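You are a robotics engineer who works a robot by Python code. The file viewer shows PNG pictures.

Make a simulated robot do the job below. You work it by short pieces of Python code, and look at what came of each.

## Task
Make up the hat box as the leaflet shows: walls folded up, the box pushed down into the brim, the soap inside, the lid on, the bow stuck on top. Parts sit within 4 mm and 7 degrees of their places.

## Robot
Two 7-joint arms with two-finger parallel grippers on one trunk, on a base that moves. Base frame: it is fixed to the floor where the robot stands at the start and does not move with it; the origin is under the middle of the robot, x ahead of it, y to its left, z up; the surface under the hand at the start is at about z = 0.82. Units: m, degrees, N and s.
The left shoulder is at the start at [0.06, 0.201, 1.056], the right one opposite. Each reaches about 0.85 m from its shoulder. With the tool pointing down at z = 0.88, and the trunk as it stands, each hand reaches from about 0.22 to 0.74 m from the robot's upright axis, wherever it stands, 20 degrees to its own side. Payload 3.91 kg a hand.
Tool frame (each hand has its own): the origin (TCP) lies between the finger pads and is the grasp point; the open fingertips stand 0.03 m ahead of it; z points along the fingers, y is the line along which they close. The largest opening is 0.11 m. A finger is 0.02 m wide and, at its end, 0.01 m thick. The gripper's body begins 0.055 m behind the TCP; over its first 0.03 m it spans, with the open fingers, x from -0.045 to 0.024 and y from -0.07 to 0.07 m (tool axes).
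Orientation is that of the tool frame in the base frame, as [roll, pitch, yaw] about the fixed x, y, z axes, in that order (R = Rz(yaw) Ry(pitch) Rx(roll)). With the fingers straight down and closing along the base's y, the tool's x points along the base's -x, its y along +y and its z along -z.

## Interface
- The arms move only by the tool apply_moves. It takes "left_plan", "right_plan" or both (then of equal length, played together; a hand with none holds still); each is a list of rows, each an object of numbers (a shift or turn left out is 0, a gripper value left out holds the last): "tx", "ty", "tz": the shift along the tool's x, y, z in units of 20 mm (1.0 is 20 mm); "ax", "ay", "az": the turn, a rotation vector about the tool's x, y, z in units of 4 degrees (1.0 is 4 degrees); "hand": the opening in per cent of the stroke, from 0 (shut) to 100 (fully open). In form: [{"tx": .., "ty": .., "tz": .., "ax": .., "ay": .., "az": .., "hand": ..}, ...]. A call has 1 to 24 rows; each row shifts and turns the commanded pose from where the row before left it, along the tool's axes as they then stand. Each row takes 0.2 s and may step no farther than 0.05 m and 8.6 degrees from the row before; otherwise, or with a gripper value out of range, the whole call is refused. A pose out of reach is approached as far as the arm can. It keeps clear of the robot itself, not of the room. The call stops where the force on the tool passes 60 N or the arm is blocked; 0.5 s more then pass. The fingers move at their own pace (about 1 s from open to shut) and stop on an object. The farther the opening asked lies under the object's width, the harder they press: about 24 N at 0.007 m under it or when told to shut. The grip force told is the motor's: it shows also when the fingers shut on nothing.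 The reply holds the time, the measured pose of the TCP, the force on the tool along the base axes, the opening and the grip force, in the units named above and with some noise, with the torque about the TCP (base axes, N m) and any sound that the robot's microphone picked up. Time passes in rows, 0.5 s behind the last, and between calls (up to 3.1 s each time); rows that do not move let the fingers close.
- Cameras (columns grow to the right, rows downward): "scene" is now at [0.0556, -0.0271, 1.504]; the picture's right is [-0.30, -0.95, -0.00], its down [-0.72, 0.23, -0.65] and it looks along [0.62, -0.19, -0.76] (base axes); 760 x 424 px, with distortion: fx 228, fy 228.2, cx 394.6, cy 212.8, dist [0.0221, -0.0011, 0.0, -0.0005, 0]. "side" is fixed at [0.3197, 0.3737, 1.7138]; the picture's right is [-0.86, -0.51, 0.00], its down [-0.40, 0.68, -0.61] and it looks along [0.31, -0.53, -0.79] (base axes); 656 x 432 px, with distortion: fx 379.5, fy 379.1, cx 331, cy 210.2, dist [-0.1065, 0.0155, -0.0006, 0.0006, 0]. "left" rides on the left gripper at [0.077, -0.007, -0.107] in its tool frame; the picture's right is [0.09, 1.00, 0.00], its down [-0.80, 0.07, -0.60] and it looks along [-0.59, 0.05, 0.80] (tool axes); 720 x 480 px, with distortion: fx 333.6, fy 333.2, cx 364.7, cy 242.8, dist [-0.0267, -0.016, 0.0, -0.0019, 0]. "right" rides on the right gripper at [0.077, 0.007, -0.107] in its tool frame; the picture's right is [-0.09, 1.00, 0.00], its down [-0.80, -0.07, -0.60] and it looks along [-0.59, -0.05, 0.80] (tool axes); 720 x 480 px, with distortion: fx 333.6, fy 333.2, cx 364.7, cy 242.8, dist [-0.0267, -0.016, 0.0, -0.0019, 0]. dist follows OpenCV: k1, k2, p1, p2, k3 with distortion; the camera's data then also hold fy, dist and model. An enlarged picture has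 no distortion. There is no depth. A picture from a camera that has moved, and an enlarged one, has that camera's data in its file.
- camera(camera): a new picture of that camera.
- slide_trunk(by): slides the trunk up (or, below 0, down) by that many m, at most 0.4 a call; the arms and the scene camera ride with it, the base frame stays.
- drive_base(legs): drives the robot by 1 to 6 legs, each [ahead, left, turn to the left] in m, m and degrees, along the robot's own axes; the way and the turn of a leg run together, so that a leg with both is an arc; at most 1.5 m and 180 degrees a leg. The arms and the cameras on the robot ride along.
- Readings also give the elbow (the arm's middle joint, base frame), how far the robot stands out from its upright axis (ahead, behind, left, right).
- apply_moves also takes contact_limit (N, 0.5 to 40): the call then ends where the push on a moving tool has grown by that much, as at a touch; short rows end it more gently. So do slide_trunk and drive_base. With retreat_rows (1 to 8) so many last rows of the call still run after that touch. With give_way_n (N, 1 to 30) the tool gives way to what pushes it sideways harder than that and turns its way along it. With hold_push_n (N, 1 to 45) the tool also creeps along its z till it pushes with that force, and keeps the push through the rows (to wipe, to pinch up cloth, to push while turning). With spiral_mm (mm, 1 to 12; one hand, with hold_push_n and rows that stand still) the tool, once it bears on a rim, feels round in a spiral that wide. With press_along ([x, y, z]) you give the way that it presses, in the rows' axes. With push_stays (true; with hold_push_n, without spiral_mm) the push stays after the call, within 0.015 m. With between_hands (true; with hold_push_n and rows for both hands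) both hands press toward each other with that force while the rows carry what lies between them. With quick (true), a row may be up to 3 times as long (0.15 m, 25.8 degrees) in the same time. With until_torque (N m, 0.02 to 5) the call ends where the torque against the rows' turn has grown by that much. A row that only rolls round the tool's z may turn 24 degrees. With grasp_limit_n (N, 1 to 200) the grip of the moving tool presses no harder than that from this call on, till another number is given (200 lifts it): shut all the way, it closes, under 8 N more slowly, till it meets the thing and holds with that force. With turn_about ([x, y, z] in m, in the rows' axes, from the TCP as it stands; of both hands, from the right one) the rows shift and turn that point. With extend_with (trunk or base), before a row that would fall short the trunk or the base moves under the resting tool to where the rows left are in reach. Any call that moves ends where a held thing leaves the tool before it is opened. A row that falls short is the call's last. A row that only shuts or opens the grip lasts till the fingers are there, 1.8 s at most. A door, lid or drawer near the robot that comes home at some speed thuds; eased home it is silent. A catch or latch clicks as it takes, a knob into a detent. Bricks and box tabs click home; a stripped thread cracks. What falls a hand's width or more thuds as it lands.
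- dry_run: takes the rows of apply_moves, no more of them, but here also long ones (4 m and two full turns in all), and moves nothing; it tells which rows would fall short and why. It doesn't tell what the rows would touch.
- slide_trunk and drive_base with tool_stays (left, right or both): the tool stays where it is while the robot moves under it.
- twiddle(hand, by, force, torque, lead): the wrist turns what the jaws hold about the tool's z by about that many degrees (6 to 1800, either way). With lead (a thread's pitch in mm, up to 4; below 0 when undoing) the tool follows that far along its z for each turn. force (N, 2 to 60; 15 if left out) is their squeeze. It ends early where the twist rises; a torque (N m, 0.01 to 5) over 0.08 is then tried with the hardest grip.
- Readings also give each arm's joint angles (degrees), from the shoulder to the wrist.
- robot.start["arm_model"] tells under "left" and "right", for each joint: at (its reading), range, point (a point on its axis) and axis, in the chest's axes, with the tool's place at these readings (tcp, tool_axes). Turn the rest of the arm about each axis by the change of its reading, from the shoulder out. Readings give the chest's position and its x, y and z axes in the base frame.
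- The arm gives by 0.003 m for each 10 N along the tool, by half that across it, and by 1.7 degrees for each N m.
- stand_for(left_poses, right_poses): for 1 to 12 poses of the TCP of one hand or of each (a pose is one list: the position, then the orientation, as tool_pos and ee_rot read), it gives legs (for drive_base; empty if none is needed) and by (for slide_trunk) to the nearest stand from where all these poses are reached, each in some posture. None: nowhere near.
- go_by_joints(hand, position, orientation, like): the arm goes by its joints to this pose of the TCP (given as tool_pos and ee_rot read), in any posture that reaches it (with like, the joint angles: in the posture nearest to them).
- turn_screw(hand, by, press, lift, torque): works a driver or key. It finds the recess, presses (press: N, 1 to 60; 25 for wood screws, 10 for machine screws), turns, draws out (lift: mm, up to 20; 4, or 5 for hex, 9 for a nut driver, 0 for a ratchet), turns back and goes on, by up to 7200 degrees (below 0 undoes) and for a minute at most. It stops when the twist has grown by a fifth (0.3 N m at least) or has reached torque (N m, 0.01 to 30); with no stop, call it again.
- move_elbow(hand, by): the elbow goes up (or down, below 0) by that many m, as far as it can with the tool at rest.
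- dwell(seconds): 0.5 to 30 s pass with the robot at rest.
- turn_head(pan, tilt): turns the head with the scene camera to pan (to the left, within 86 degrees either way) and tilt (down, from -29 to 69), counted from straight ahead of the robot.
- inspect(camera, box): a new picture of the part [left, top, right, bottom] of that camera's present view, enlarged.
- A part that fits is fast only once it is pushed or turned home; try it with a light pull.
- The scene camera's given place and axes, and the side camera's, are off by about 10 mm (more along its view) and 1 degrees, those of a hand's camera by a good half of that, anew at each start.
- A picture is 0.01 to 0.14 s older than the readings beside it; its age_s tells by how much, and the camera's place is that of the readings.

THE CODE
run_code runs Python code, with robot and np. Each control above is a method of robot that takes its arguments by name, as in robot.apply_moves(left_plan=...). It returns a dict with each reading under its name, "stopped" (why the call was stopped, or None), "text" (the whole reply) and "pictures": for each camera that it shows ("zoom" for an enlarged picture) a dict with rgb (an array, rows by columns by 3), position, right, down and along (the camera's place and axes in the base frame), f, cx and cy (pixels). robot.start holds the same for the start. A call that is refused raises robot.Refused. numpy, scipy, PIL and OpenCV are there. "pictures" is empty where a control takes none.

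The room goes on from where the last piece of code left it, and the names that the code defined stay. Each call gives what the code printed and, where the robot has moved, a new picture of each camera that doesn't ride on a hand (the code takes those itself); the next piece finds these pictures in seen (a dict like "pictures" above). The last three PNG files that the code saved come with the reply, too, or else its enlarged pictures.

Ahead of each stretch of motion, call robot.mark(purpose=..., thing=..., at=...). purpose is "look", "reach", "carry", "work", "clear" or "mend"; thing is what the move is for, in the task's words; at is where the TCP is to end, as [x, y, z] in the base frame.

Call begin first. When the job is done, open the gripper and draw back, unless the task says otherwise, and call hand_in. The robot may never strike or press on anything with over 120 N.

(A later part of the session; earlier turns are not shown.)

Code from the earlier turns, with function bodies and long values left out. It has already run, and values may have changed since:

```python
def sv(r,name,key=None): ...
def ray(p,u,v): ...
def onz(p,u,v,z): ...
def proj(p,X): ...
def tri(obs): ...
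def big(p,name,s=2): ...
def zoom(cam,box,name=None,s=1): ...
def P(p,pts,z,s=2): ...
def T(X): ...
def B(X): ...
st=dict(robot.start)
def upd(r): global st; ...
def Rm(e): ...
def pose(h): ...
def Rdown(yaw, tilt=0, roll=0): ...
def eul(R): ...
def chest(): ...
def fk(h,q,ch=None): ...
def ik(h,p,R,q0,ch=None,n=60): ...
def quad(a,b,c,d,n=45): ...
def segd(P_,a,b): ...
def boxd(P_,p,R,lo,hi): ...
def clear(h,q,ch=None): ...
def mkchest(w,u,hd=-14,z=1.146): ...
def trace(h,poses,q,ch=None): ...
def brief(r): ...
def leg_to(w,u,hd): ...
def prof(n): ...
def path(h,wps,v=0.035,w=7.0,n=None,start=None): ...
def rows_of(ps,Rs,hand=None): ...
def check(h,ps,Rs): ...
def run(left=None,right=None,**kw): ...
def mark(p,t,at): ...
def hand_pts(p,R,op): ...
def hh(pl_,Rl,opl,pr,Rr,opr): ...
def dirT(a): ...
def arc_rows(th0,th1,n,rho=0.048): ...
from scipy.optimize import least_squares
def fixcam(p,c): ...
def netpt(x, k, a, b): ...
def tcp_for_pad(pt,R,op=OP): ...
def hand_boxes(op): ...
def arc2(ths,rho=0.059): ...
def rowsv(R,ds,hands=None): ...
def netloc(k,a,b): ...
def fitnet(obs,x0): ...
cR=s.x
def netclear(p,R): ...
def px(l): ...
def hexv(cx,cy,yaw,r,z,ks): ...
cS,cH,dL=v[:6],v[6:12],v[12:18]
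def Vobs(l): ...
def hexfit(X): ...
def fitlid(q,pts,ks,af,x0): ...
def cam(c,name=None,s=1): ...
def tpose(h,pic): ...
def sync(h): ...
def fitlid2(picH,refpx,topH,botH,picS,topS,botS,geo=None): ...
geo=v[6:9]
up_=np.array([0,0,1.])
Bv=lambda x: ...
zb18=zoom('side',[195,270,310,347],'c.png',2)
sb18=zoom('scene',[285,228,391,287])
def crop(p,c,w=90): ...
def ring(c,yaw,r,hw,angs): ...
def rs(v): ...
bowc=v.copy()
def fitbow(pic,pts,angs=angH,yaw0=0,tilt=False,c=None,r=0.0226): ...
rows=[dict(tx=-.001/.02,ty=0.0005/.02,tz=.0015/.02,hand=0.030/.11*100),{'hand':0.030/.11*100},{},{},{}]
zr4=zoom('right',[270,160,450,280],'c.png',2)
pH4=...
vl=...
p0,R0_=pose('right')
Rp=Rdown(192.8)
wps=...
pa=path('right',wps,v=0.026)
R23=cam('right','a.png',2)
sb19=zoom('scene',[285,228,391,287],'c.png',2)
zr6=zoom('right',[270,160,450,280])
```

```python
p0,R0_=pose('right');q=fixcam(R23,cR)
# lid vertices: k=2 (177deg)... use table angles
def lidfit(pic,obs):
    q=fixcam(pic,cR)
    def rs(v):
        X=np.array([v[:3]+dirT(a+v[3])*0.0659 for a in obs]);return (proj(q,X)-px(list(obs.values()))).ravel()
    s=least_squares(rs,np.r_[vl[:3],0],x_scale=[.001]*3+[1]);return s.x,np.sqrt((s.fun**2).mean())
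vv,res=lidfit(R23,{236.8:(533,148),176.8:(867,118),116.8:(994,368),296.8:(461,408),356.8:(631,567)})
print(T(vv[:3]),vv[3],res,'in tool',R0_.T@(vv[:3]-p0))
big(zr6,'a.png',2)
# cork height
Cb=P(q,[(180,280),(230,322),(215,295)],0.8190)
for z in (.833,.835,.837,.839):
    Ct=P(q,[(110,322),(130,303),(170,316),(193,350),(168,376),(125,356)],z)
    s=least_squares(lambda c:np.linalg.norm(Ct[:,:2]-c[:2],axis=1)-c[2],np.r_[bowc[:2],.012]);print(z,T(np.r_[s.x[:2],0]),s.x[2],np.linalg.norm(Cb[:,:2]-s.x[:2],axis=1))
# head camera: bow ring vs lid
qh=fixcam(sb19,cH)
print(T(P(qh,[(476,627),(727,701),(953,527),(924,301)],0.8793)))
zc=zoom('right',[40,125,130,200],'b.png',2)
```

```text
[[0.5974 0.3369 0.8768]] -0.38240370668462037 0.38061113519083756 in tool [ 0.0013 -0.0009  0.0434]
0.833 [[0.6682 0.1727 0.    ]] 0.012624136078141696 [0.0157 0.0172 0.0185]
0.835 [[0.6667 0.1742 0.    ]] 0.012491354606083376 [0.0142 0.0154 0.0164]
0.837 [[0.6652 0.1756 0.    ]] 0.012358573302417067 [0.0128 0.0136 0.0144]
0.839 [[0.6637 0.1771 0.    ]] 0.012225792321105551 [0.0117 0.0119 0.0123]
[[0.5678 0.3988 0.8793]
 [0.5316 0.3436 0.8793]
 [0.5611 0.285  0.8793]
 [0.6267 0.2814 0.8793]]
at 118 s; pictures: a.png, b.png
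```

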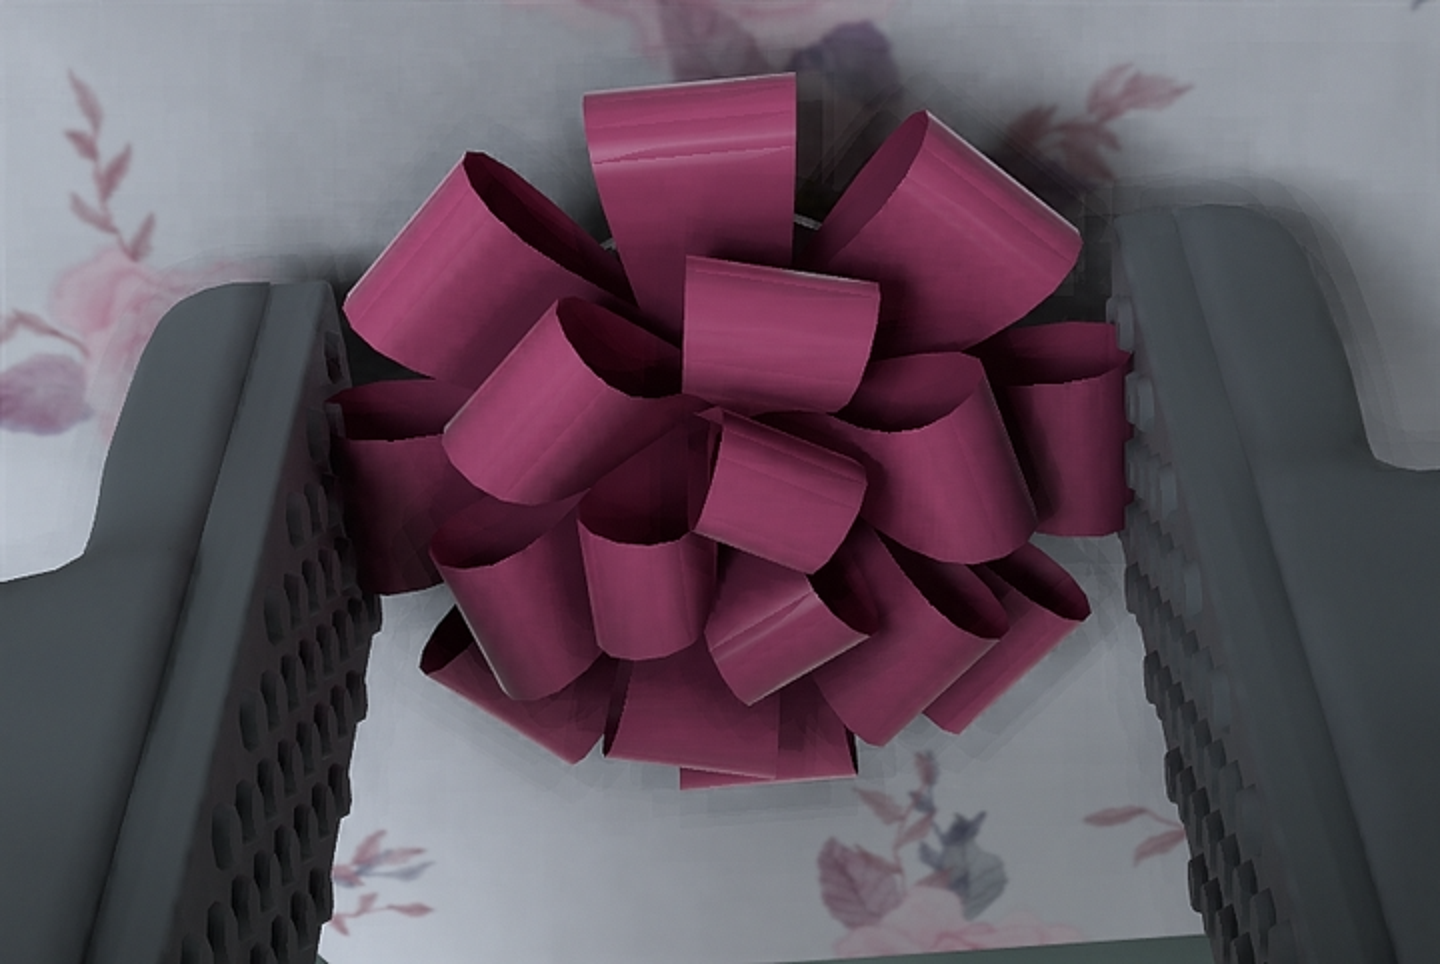

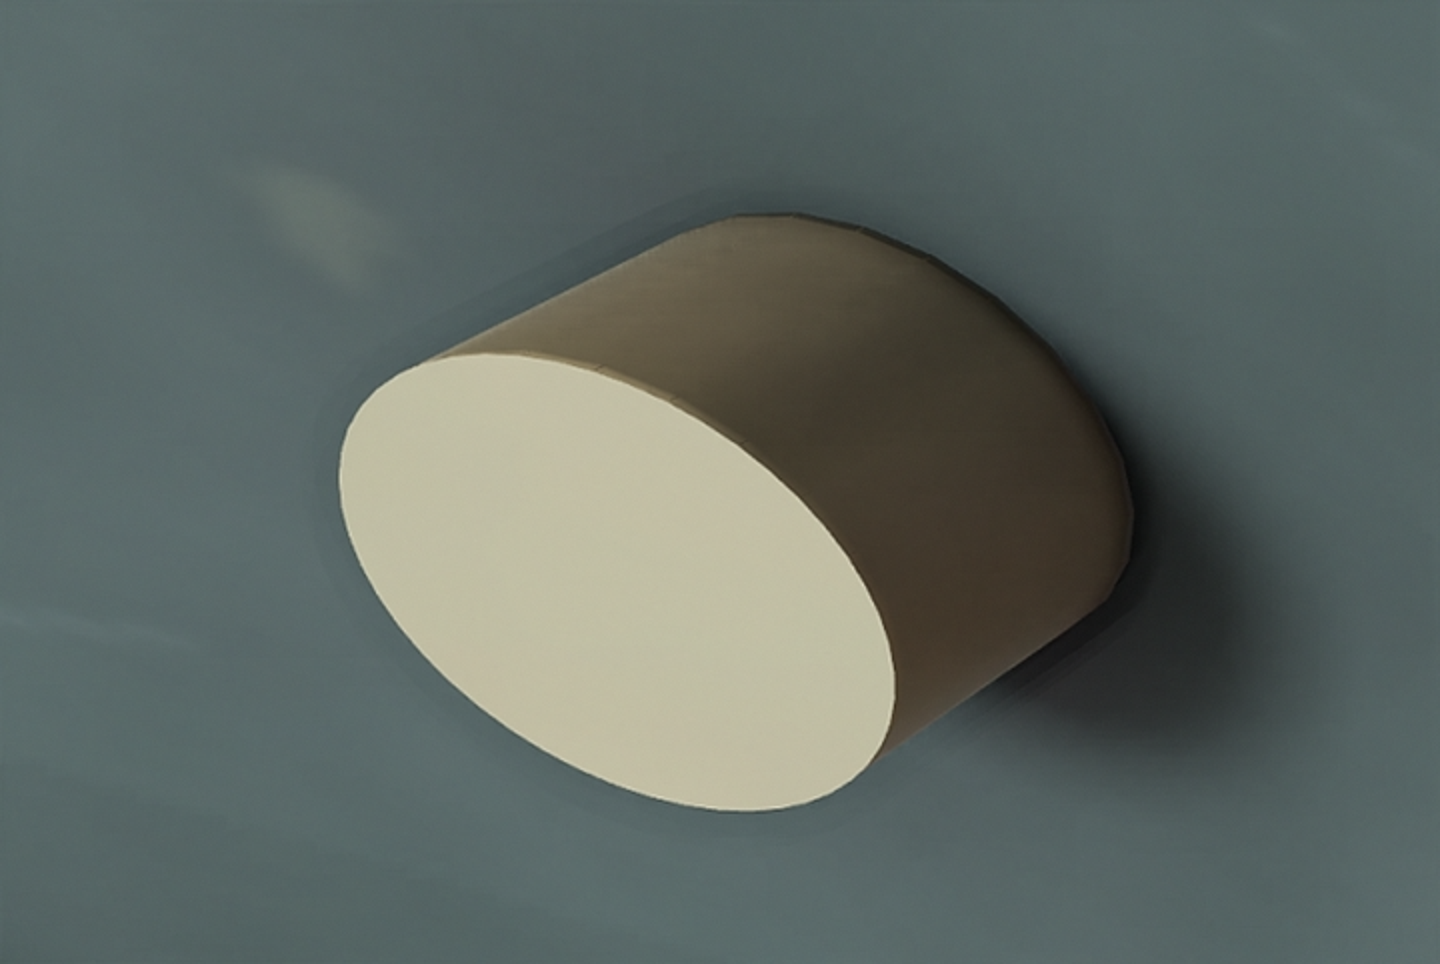

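```python
zh=zoom('scene',[315,246,351,270],'a.png',2)
zs=zoom('side',[228,293,273,323],'b.png',2)
print(zh['rgb'].shape,zs['rgb'].shape)
c0=p0+R0_@np.array([0.001,0,0.024])
for z_,c_ in((zh,cH),(zs,cS)):
    q=fixcam(z_,c_)
    for a in (206.8,161.8,116.8,71.8,26.8,341.8,296.8,251.8):
        print(a,(proj(q,ring(c0,0,.0226,.0056,[a]))*2).round(0).tolist())
    print()
```

```text
(422, 760, 3) (437, 656, 3)
206.8 [[960.0, 507.0], [872.0, 572.0]]
161.8 [[807.0, 593.0], [703.0, 591.0]]
116.8 [[648.0, 567.0], [591.0, 499.0]]
71.8 [[579.0, 445.0], [602.0, 354.0]]
26.8 [[638.0, 303.0], [725.0, 241.0]]
341.8 [[788.0, 221.0], [888.0, 223.0]]
296.8 [[942.0, 246.0], [1000.0, 310.0]]
251.8 [[1014.0, 363.0], [995.0, 454.0]]

206.8 [[850.0, 429.0], [793.0, 553.0]]
161.8 [[730.0, 615.0], [600.0, 675.0]]
116.8 [[514.0, 682.0], [389.0, 640.0]]
71.8 [[333.0, 587.0], [289.0, 470.0]]
26.8 [[295.0, 390.0], [356.0, 269.0]]
341.8 [[419.0, 209.0], [546.0, 152.0]]
296.8 [[629.0, 146.0], [751.0, 185.0]]
251.8 [[807.0, 236.0], [854.0, 349.0]]
at 118 s; pictures: a.png, b.png
```

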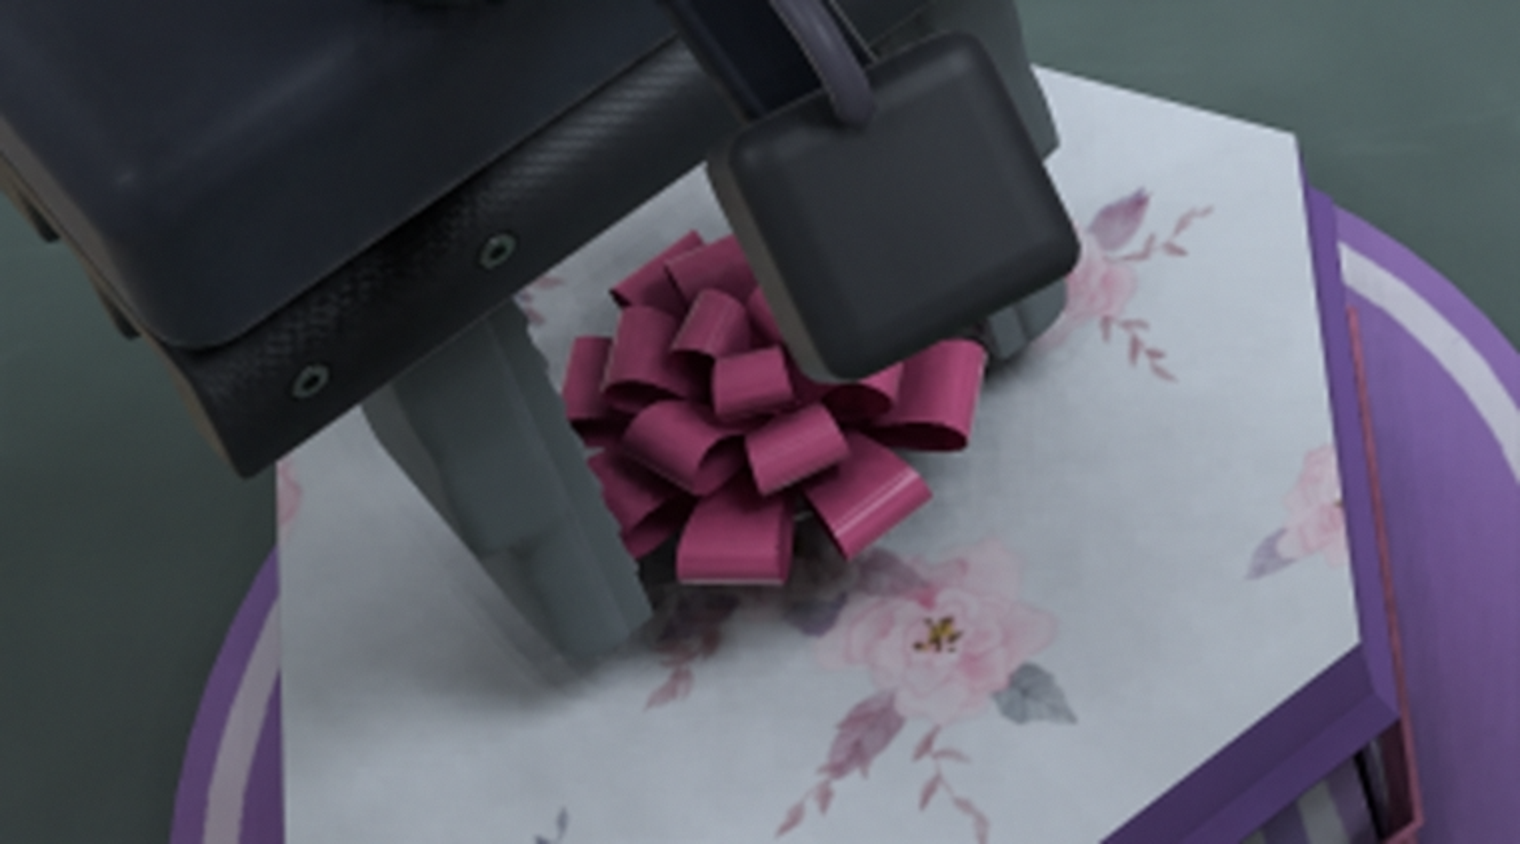

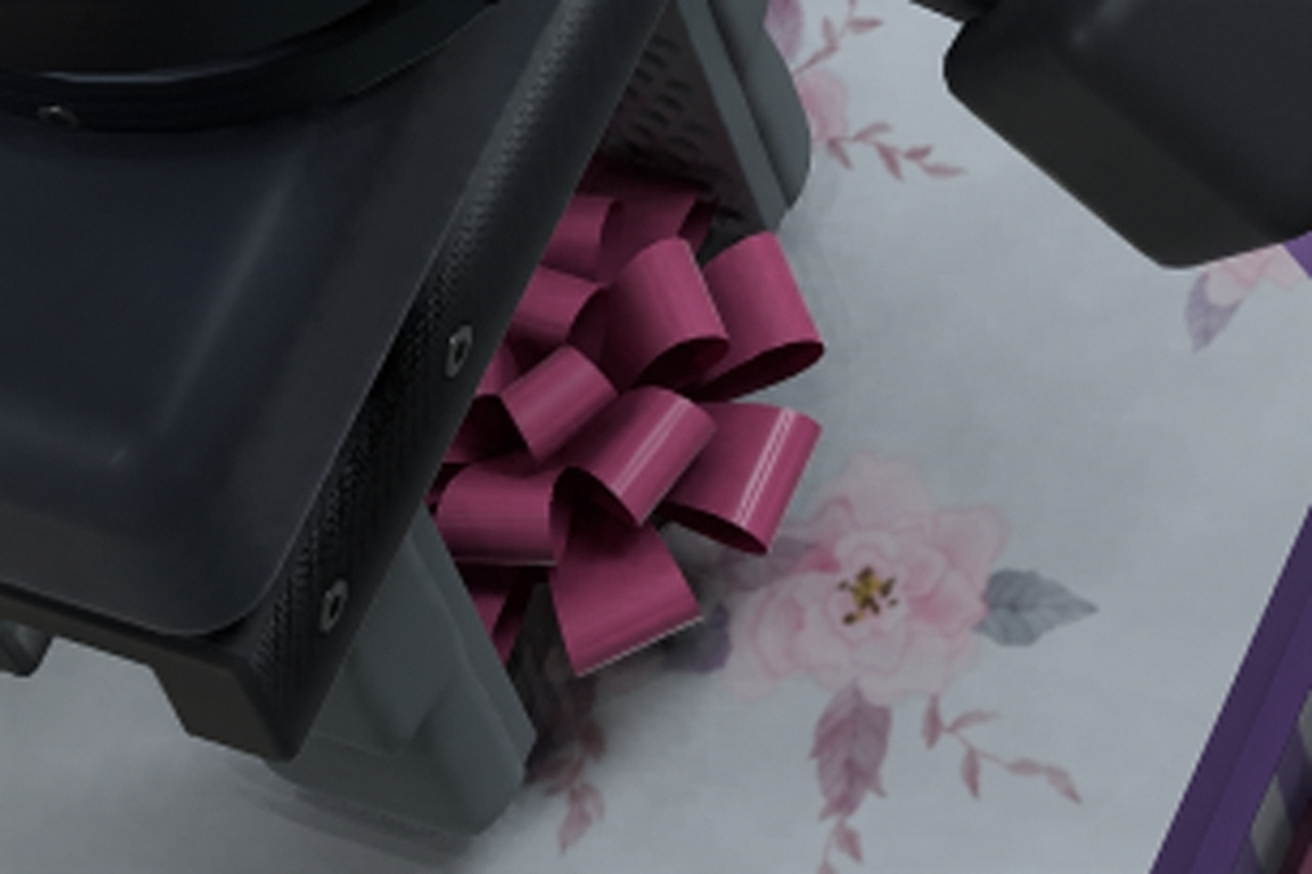

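```python
oh={206.8:[(932,493),(847,558)],161.8:[(782,584),(678,582)],71.8:[(563,430),(575,340)],26.8:[(612,292),(696,231)],251.8:[(986,350),(967,441)]}
os_={206.8:[(822,427),(766,553)],161.8:[(703,616),(578,676)],251.8:[(776,236),(823,348)]}
def rs(v):
    o=[]
    for z_,c_,ob in((zh,cH,oh),(zs,cS,os_)):
        q=fixcam(z_,c_)
        for a,pp in ob.items(): o+=list((proj(q,ring(v[:3],v[3],v[4],.0056,[a]))-px(pp)).ravel())
    return np.array(o)
s=least_squares(rs,np.r_[c0,0,.0226],x_scale=[.001]*3+[1,.001]);print(T(s.x[:3]),s.x[3:],np.sqrt((s.fun**2).mean()))
print('lid',T(P(fixcam(zh,cH),[(1295,133),(1361,641)],0.8793)), T(hexv(vl[0],vl[1],np.radians(72.826),.0659,.8793,[3,2])))
print('tcp',T(p0))
# fingertip corner by head/side
X,res=tri([(fixcam(zh,cH),*px([(651,612)])[0]),(fixcam(zs,cS),*px([(533,742)])[0])]);print(T(X),res,R0_.T@(X-p0))
```

```text
[[0.5973 0.3399 0.8999]] [0.399  0.0224] 1.2940996336092503
lid [[0.6267 0.2814 0.8793]
 [0.5611 0.2849 0.8793]] [[0.6263 0.2808 0.8793]
 [0.5605 0.2845 0.8793]]
tcp [[0.5982 0.3383 0.9202]]
[[0.5796 0.3568 0.8909]] [np.float64(0.00033140576019244654), np.float64(0.00033140576019230326)] [0.0083 0.0249 0.0293]
at 118 s; pictures: none, as the robot has not moved
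```

```python
p0,R0_=pose('right')
dw=dirT(180)*0.0008
mark('carry','bow',p0+dw+[0,0,-.010])
ds=[up_*-.003+dw,up_*-.003,up_*-.002]+[up_*-.0012]*5
r=run(right=rowsv(R0_,ds),contact_limit=2.5)
R24=cam('right','a.png',2)
zh2=zoom('scene',[315,246,351,270],'b.png',2)
zs2=zoom('side',[228,293,273,323],'c.png',2)
```

```text
left T [0.503  0.6007 1.0603] B [0.6334, 0.4612, 1.0603] [180.0, -0.3, 175.9] F [-0.2, -0.4, 0.5] M [0.01, 0.03, 0.03] op 0.0496 gf 0.0
right T [0.5963 0.3397 0.9123] B [0.6608, 0.1853, 0.9123] [180.0, 0.0, -167.3] F [-0.9, -0.3, -0.4] M [-0.01, 0.0, -0.01] op 0.0433 gf 5.5
t 119.7 stopped stopped in row 6 (right hand): the force on the tool changed by as much as was asked; the commanded pose now lies on the row's line, as far along as the tool got base [0.1573, 0.238, -14.1] chest [0.1628, 0.2392, 1.1409]
right [-34.7, 67.2, -8.9, 75.7, -12.1, 48.3, 12.7] {'easel': ('cam', 0.045), 'hatleaf': ('fing', 0.116), 'wall': ('body', 0.276), 'rack': ('fing', 0.075)}
at 120 s; pictures: scene, side, a.png, b.png, c.png
```

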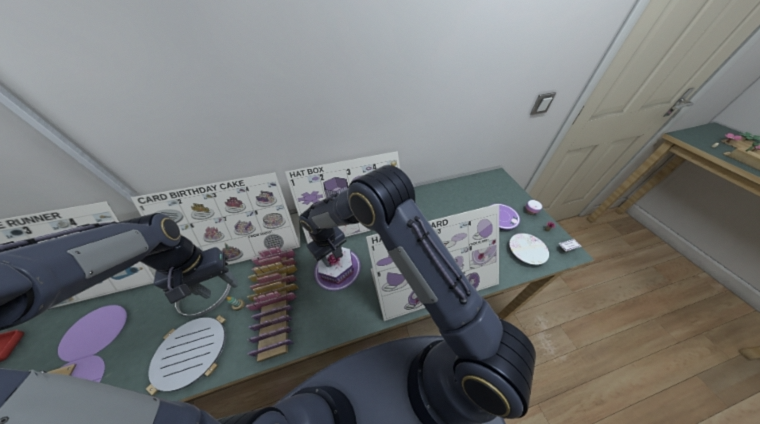

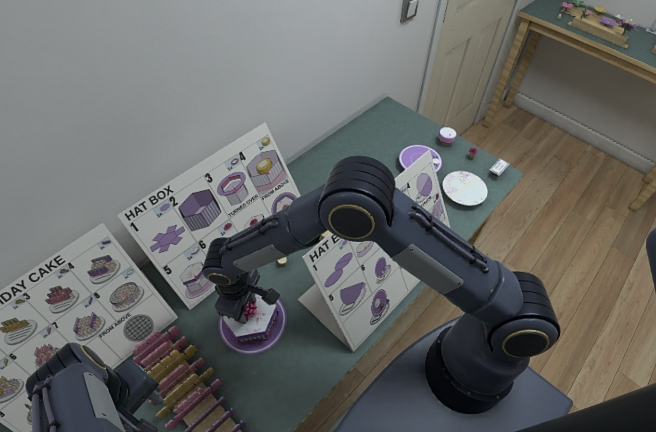

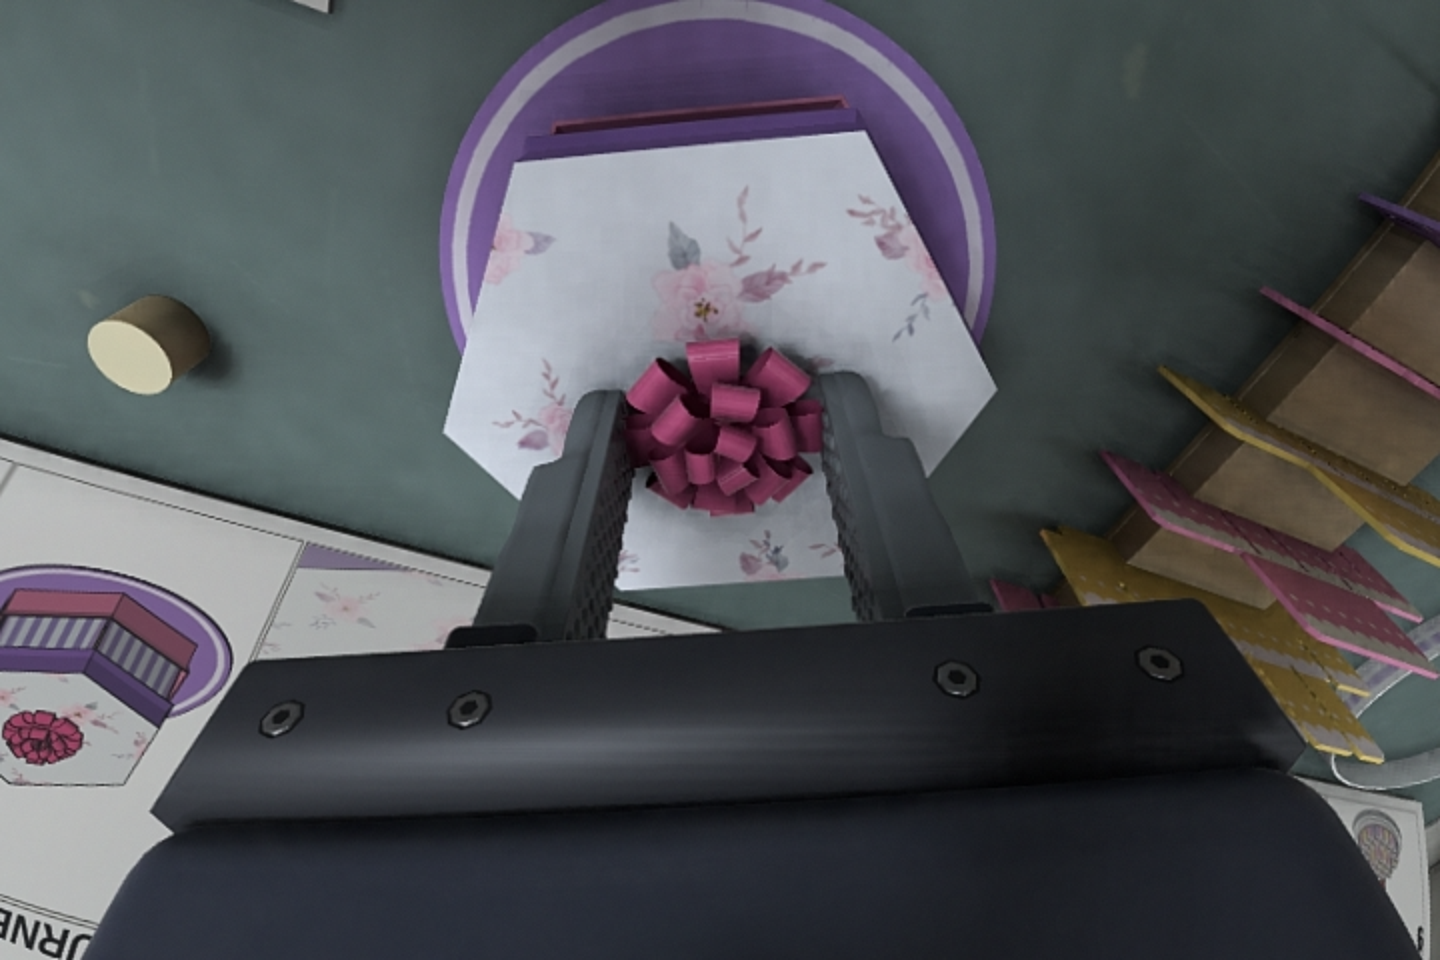

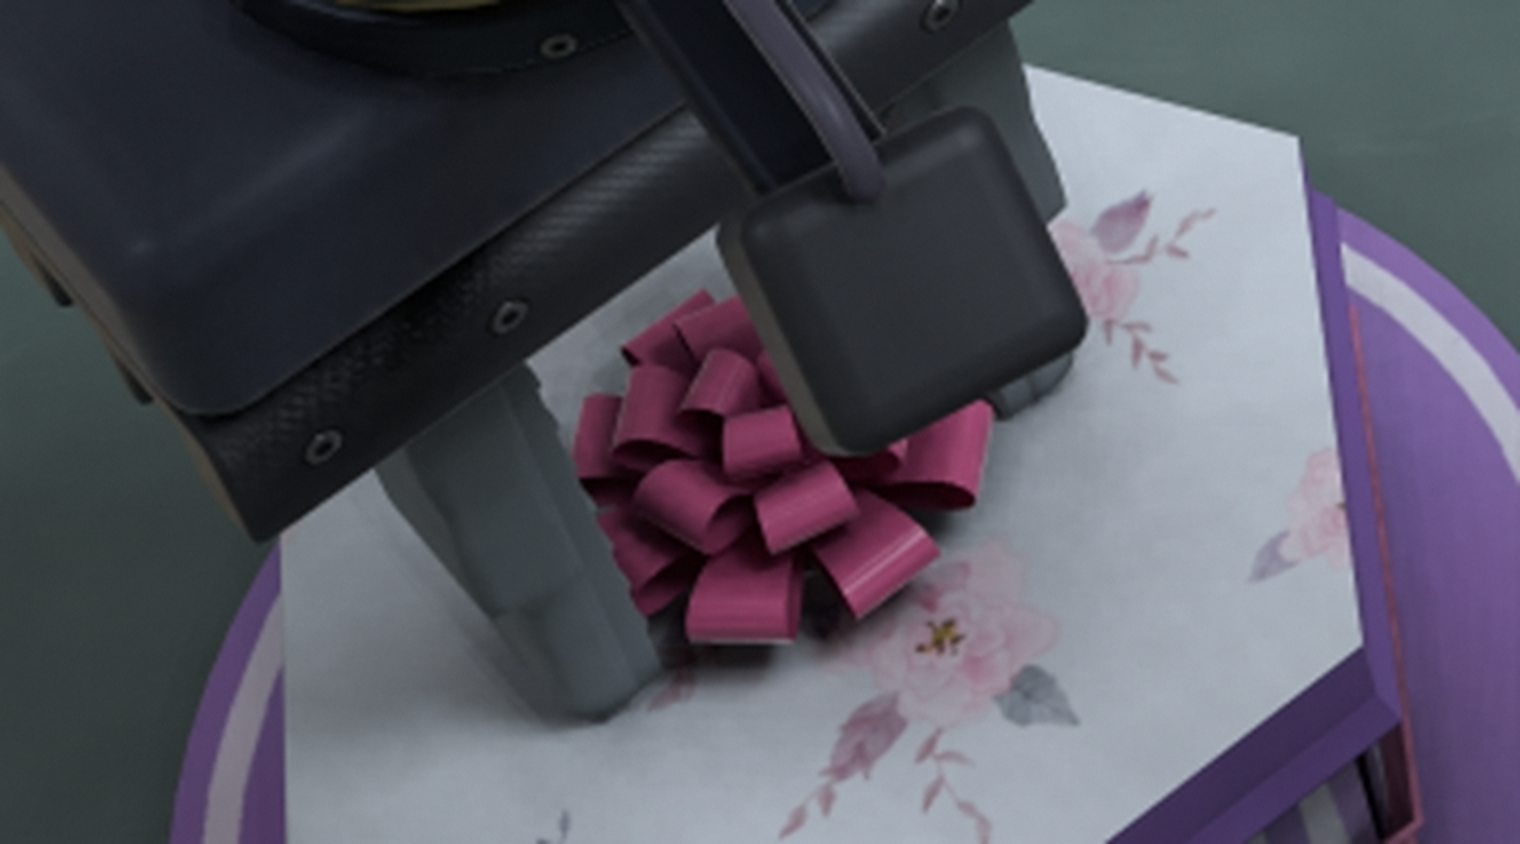

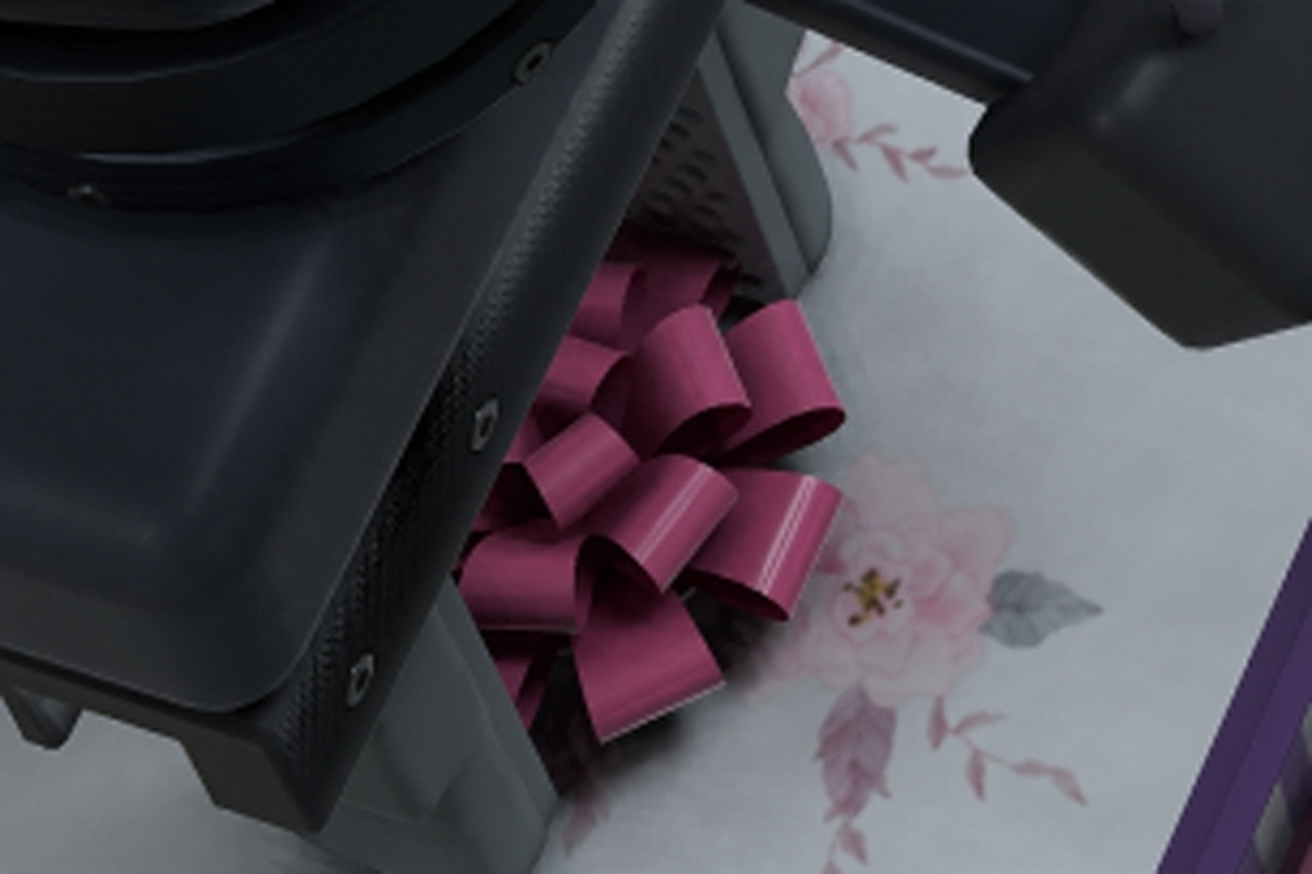

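```python
def bow2(zh,zs,oh,os_):
    def rs(v):
        o=[]
        for z_,c_,ob in((zh,cH,oh),(zs,cS,os_)):
            q=fixcam(z_,c_)
            for a,pp in ob.items(): o+=list((proj(q,ring(v[:3],v[3],v[4],.0056,[a]))-px(pp)).ravel())
        return np.array(o)
    s=least_squares(rs,np.r_[c0,0,.0226],x_scale=[.001]*3+[1,.001]);print('bow',T(s.x[:3]),s.x[3:],np.sqrt((s.fun**2).mean()));return s.x
bow2(zh2,zs2,{206.8:[(941,551),(857,617)],161.8:[(792,642),(688,640)],71.8:[(574,488),(586,398)],26.8:[(622,350),(706,290)],251.8:[(994,408),(976,499)]},{206.8:[(843,493),(787,619)],161.8:[(724,682),(600,742)],251.8:[(798,302),(845,414)]})
L=P(fixcam(zh2,cH),[(1298,137),(1364,645)],0.8793);print('lid shift',T(L)-T(hexv(vl[0],vl[1],np.radians(72.826),.0659,.8793,[3,2])),T(vl[:3]))
p0,R0_=pose('right')
vv,res=lidfit(R24,{236.8:(514,162),176.8:(867,130),116.8:(998,390),296.8:(444,432),356.8:(619,591)})
print(T(vv[:3]),vv[3],res,'in tool',R0_.T@(vv[:3]-p0))
```

```text
bow [[0.5956 0.3409 0.8907]] [0.3299 0.0225] 1.288551566765397
lid shift [[-0.0002  0.0002  0.    ]
 [ 0.      0.0002  0.    ]] [[0.5966 0.3396 0.8793]]
[[0.5975 0.3365 0.8762]] -0.6037269837803859 0.5358853407465911 in tool [ 0.0004 -0.0033  0.0361]
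at 120 s; pictures: none, as the robot has not moved
```

```python
p0,R0_=pose('right')
mark('work','bow',p0+[0,0,.016])
rows=[{'hand':0.054/.11*100}]+rowsv(R0_,[up_*.006,up_*.011,up_*.007,up_*.002,[0,0,0]],[None,None,None,0.002,None])
r=run(right=rows,grasp_limit_n=20)
R25=cam('right','a.png',2)
zh3=zoom('scene',[315,246,351,270],'b.png',2)
zs3=zoom('side',[228,293,273,323],'c.png',2)
```

```text
left T [0.503  0.6007 1.0603] B [0.6334, 0.4612, 1.0603] [180.0, -0.3, 175.9] F [-0.4, 0.7, -0.3] M [-0.04, -0.02, 0.03] op 0.0496 gf 0.1
right T [0.595  0.339  0.9374] B [0.6593, 0.185, 0.9374] [180.0, -0.2, -167.3] F [0.6, -0.2, 0.8] M [0.04, -0.01, -0.04] op 0.0302 gf 0.1
t 121.8 stopped None base [0.1573, 0.238, -14.1] chest [0.1628, 0.2392, 1.1409]
right [-35.5, 64.3, -8.7, 75.9, -11.9, 51.3, 12.6] {'easel': ('cam', 0.045), 'hatleaf': ('fing', 0.13), 'wall': ('body', 0.277), 'rack': ('fing', 0.085)}
at 123 s; pictures: scene, side, a.png, b.png, c.png
```

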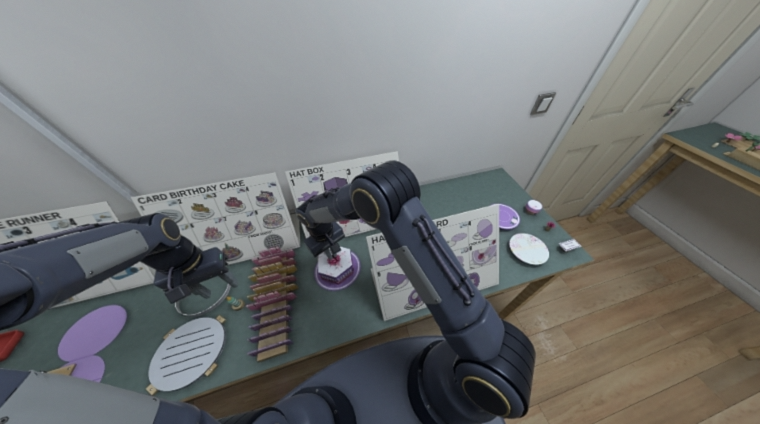

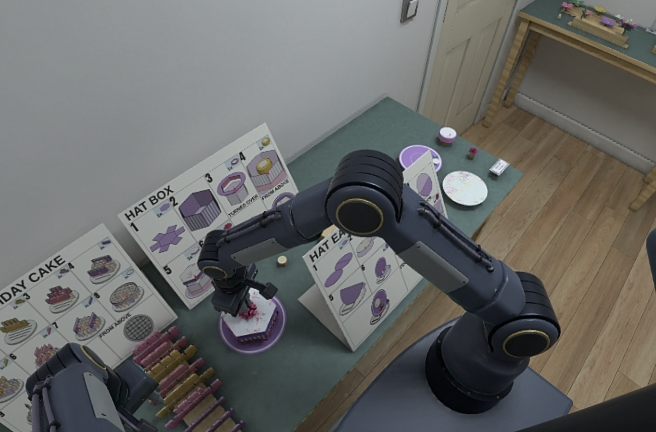

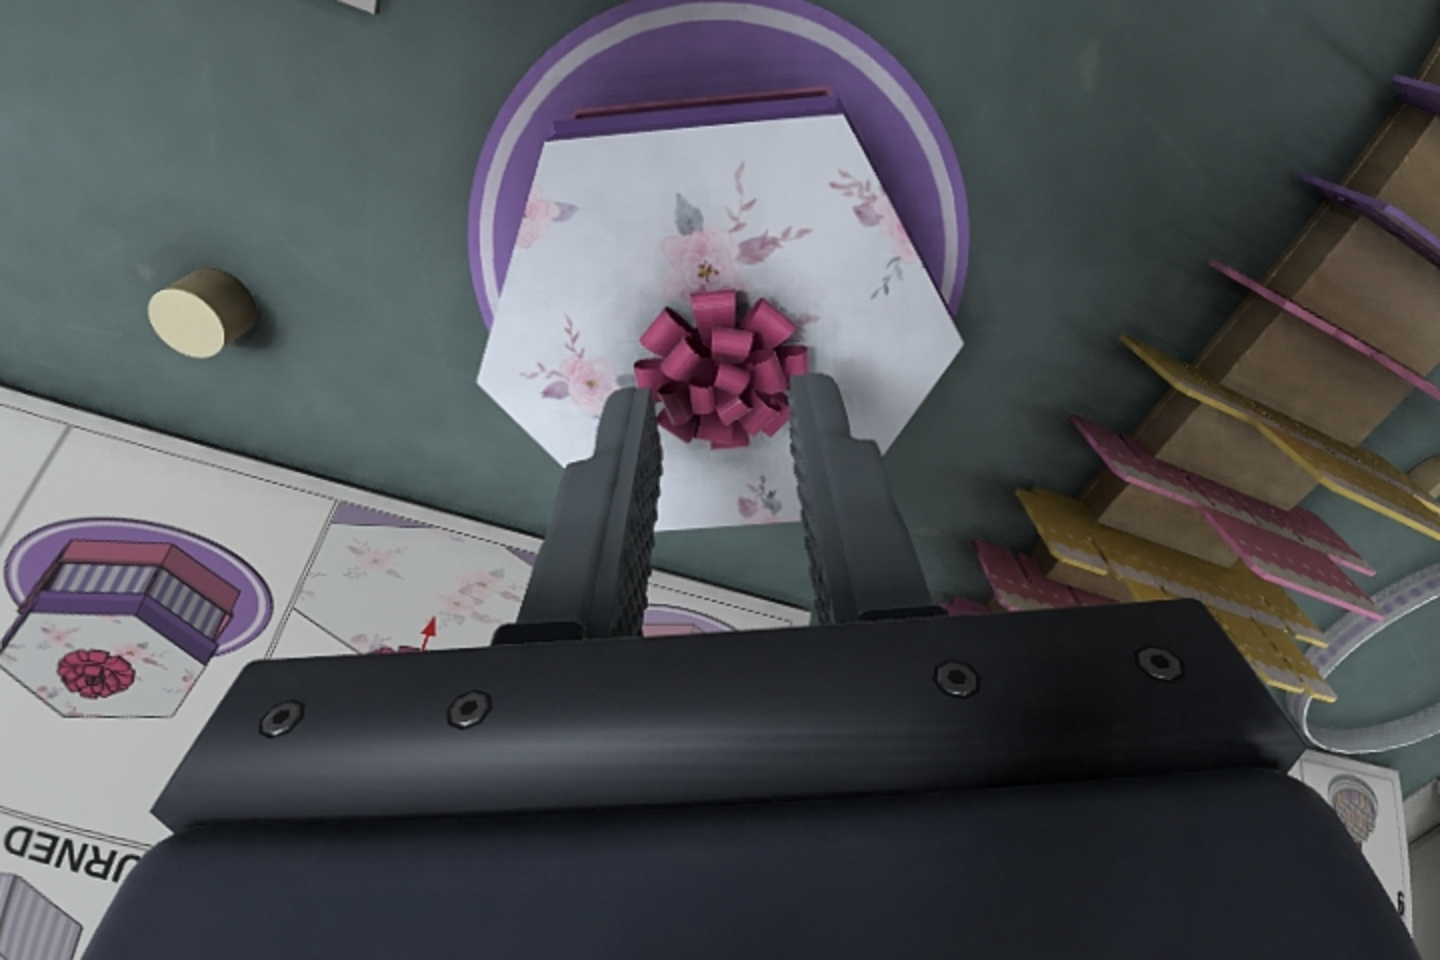

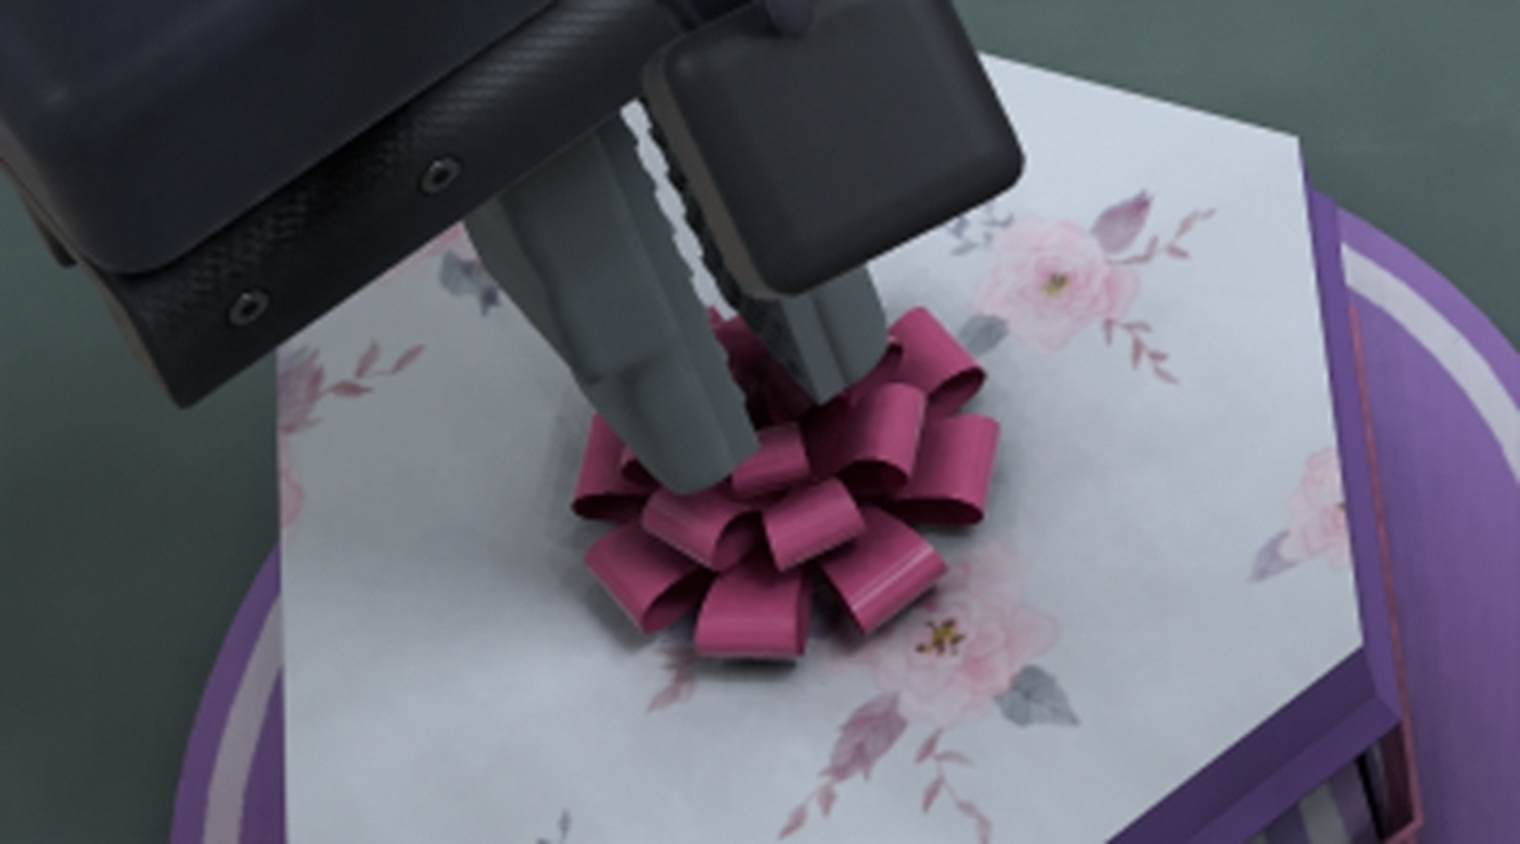

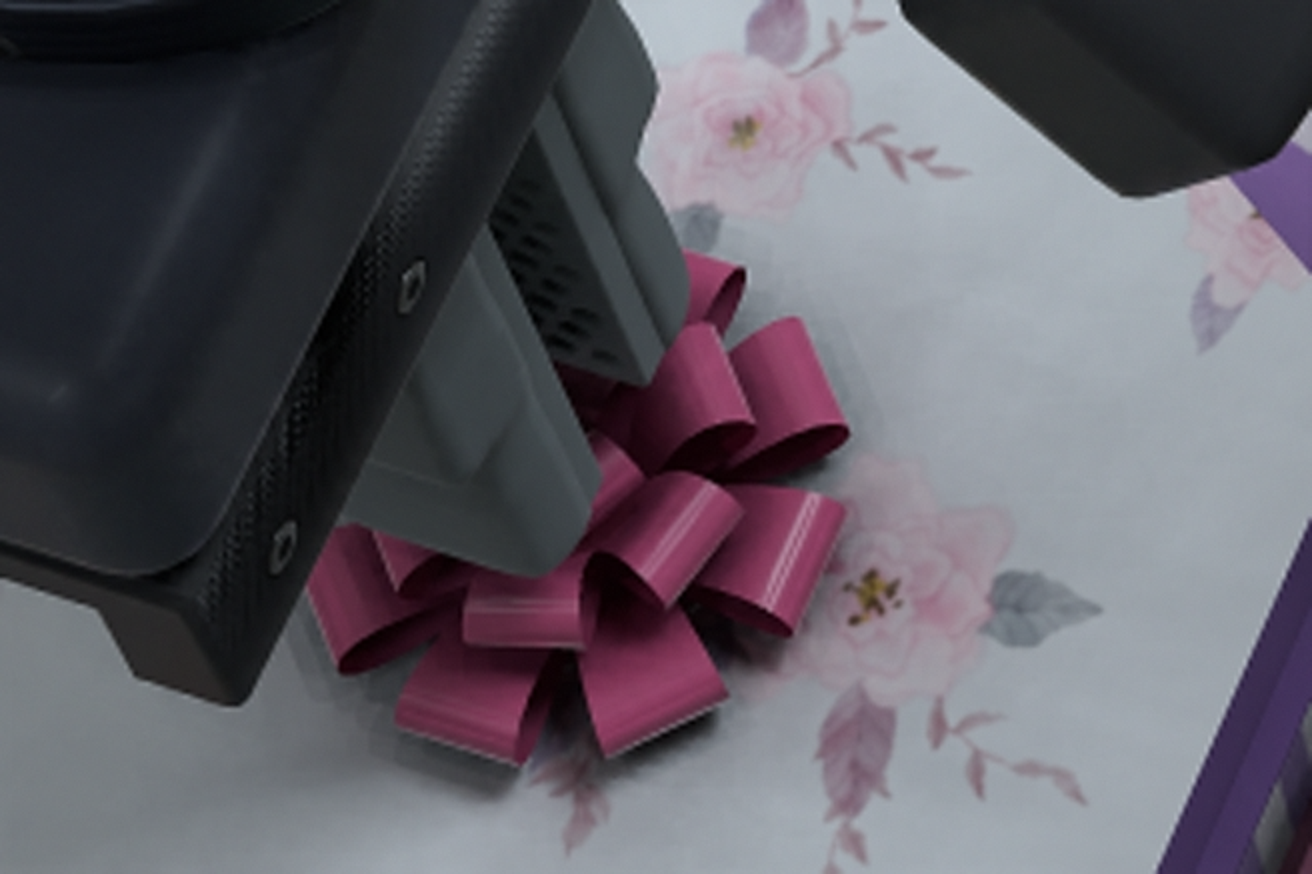

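```python
vb=bow2(zh3,zs3,{206.8:[(947,567),(863,633)],161.8:[(798,658),(694,656)],116.8:[(642,633),(584,563)],251.8:[(999,425),(982,515)],296.8:[(921,306),(986,374)]},{206.8:[(847,509),(791,636)],161.8:[(728,698),(604,758)],251.8:[(801,319),(849,431)],116.8:[(520,767),(395,722)]})
cam('right');p0,R0_=pose('right');print(T(p0),st['right_opening'])
dw=vb[:3]-p0;dw[2]=0;print(dw)
dw=dw*0.5
mark('work','bow',[p0[0]+dw[0],p0[1]+dw[1],0.927])
ds=[up_*-.003+dw,up_*-.002,up_*-.002]+[up_*-.0012]*8
r=run(right=rowsv(R0_,ds),contact_limit=2.5)
zh4=zoom('scene',[315,246,351,270],'b.png',2)
zs4=zoom('side',[228,293,273,323],'c.png',2)
```

```text
bow [[0.5956 0.3412 0.887 ]] [0.9158 0.0224] 0.8468677141252559
[[0.595  0.339  0.9374]] 0.0302
[0.0012 0.002  0.    ]
left T [0.503  0.6007 1.0603] B [0.6334, 0.4612, 1.0603] [180.0, -0.3, 175.9] F [-0.3, 0.2, -0.2] M [0.02, 0.01, 0.02] op 0.0496 gf 0.0
right T [0.5953 0.3405 0.9304] B [0.66, 0.1864, 0.9304] [179.8, 0.0, -167.3] F [0.1, 0.4, 0.1] M [0.01, 0.03, -0.01] op 0.0 gf 2.3
t 124.0 stopped stopped in row 5 (right hand): the force on the tool changed by as much as was asked; the commanded pose now lies on the row's line, as far along as the tool got base [0.1573, 0.238, -14.1] chest [0.1628, 0.2392, 1.1409]
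right [-35.2, 65.2, -8.6, 75.5, -11.8, 50.5, 12.6] {'easel': ('cam', 0.046), 'hatleaf': ('fing', 0.126), 'wall': ('body', 0.275), 'rack': ('fing', 0.08)}
at 124 s; pictures: scene, side, b.png, c.png
```

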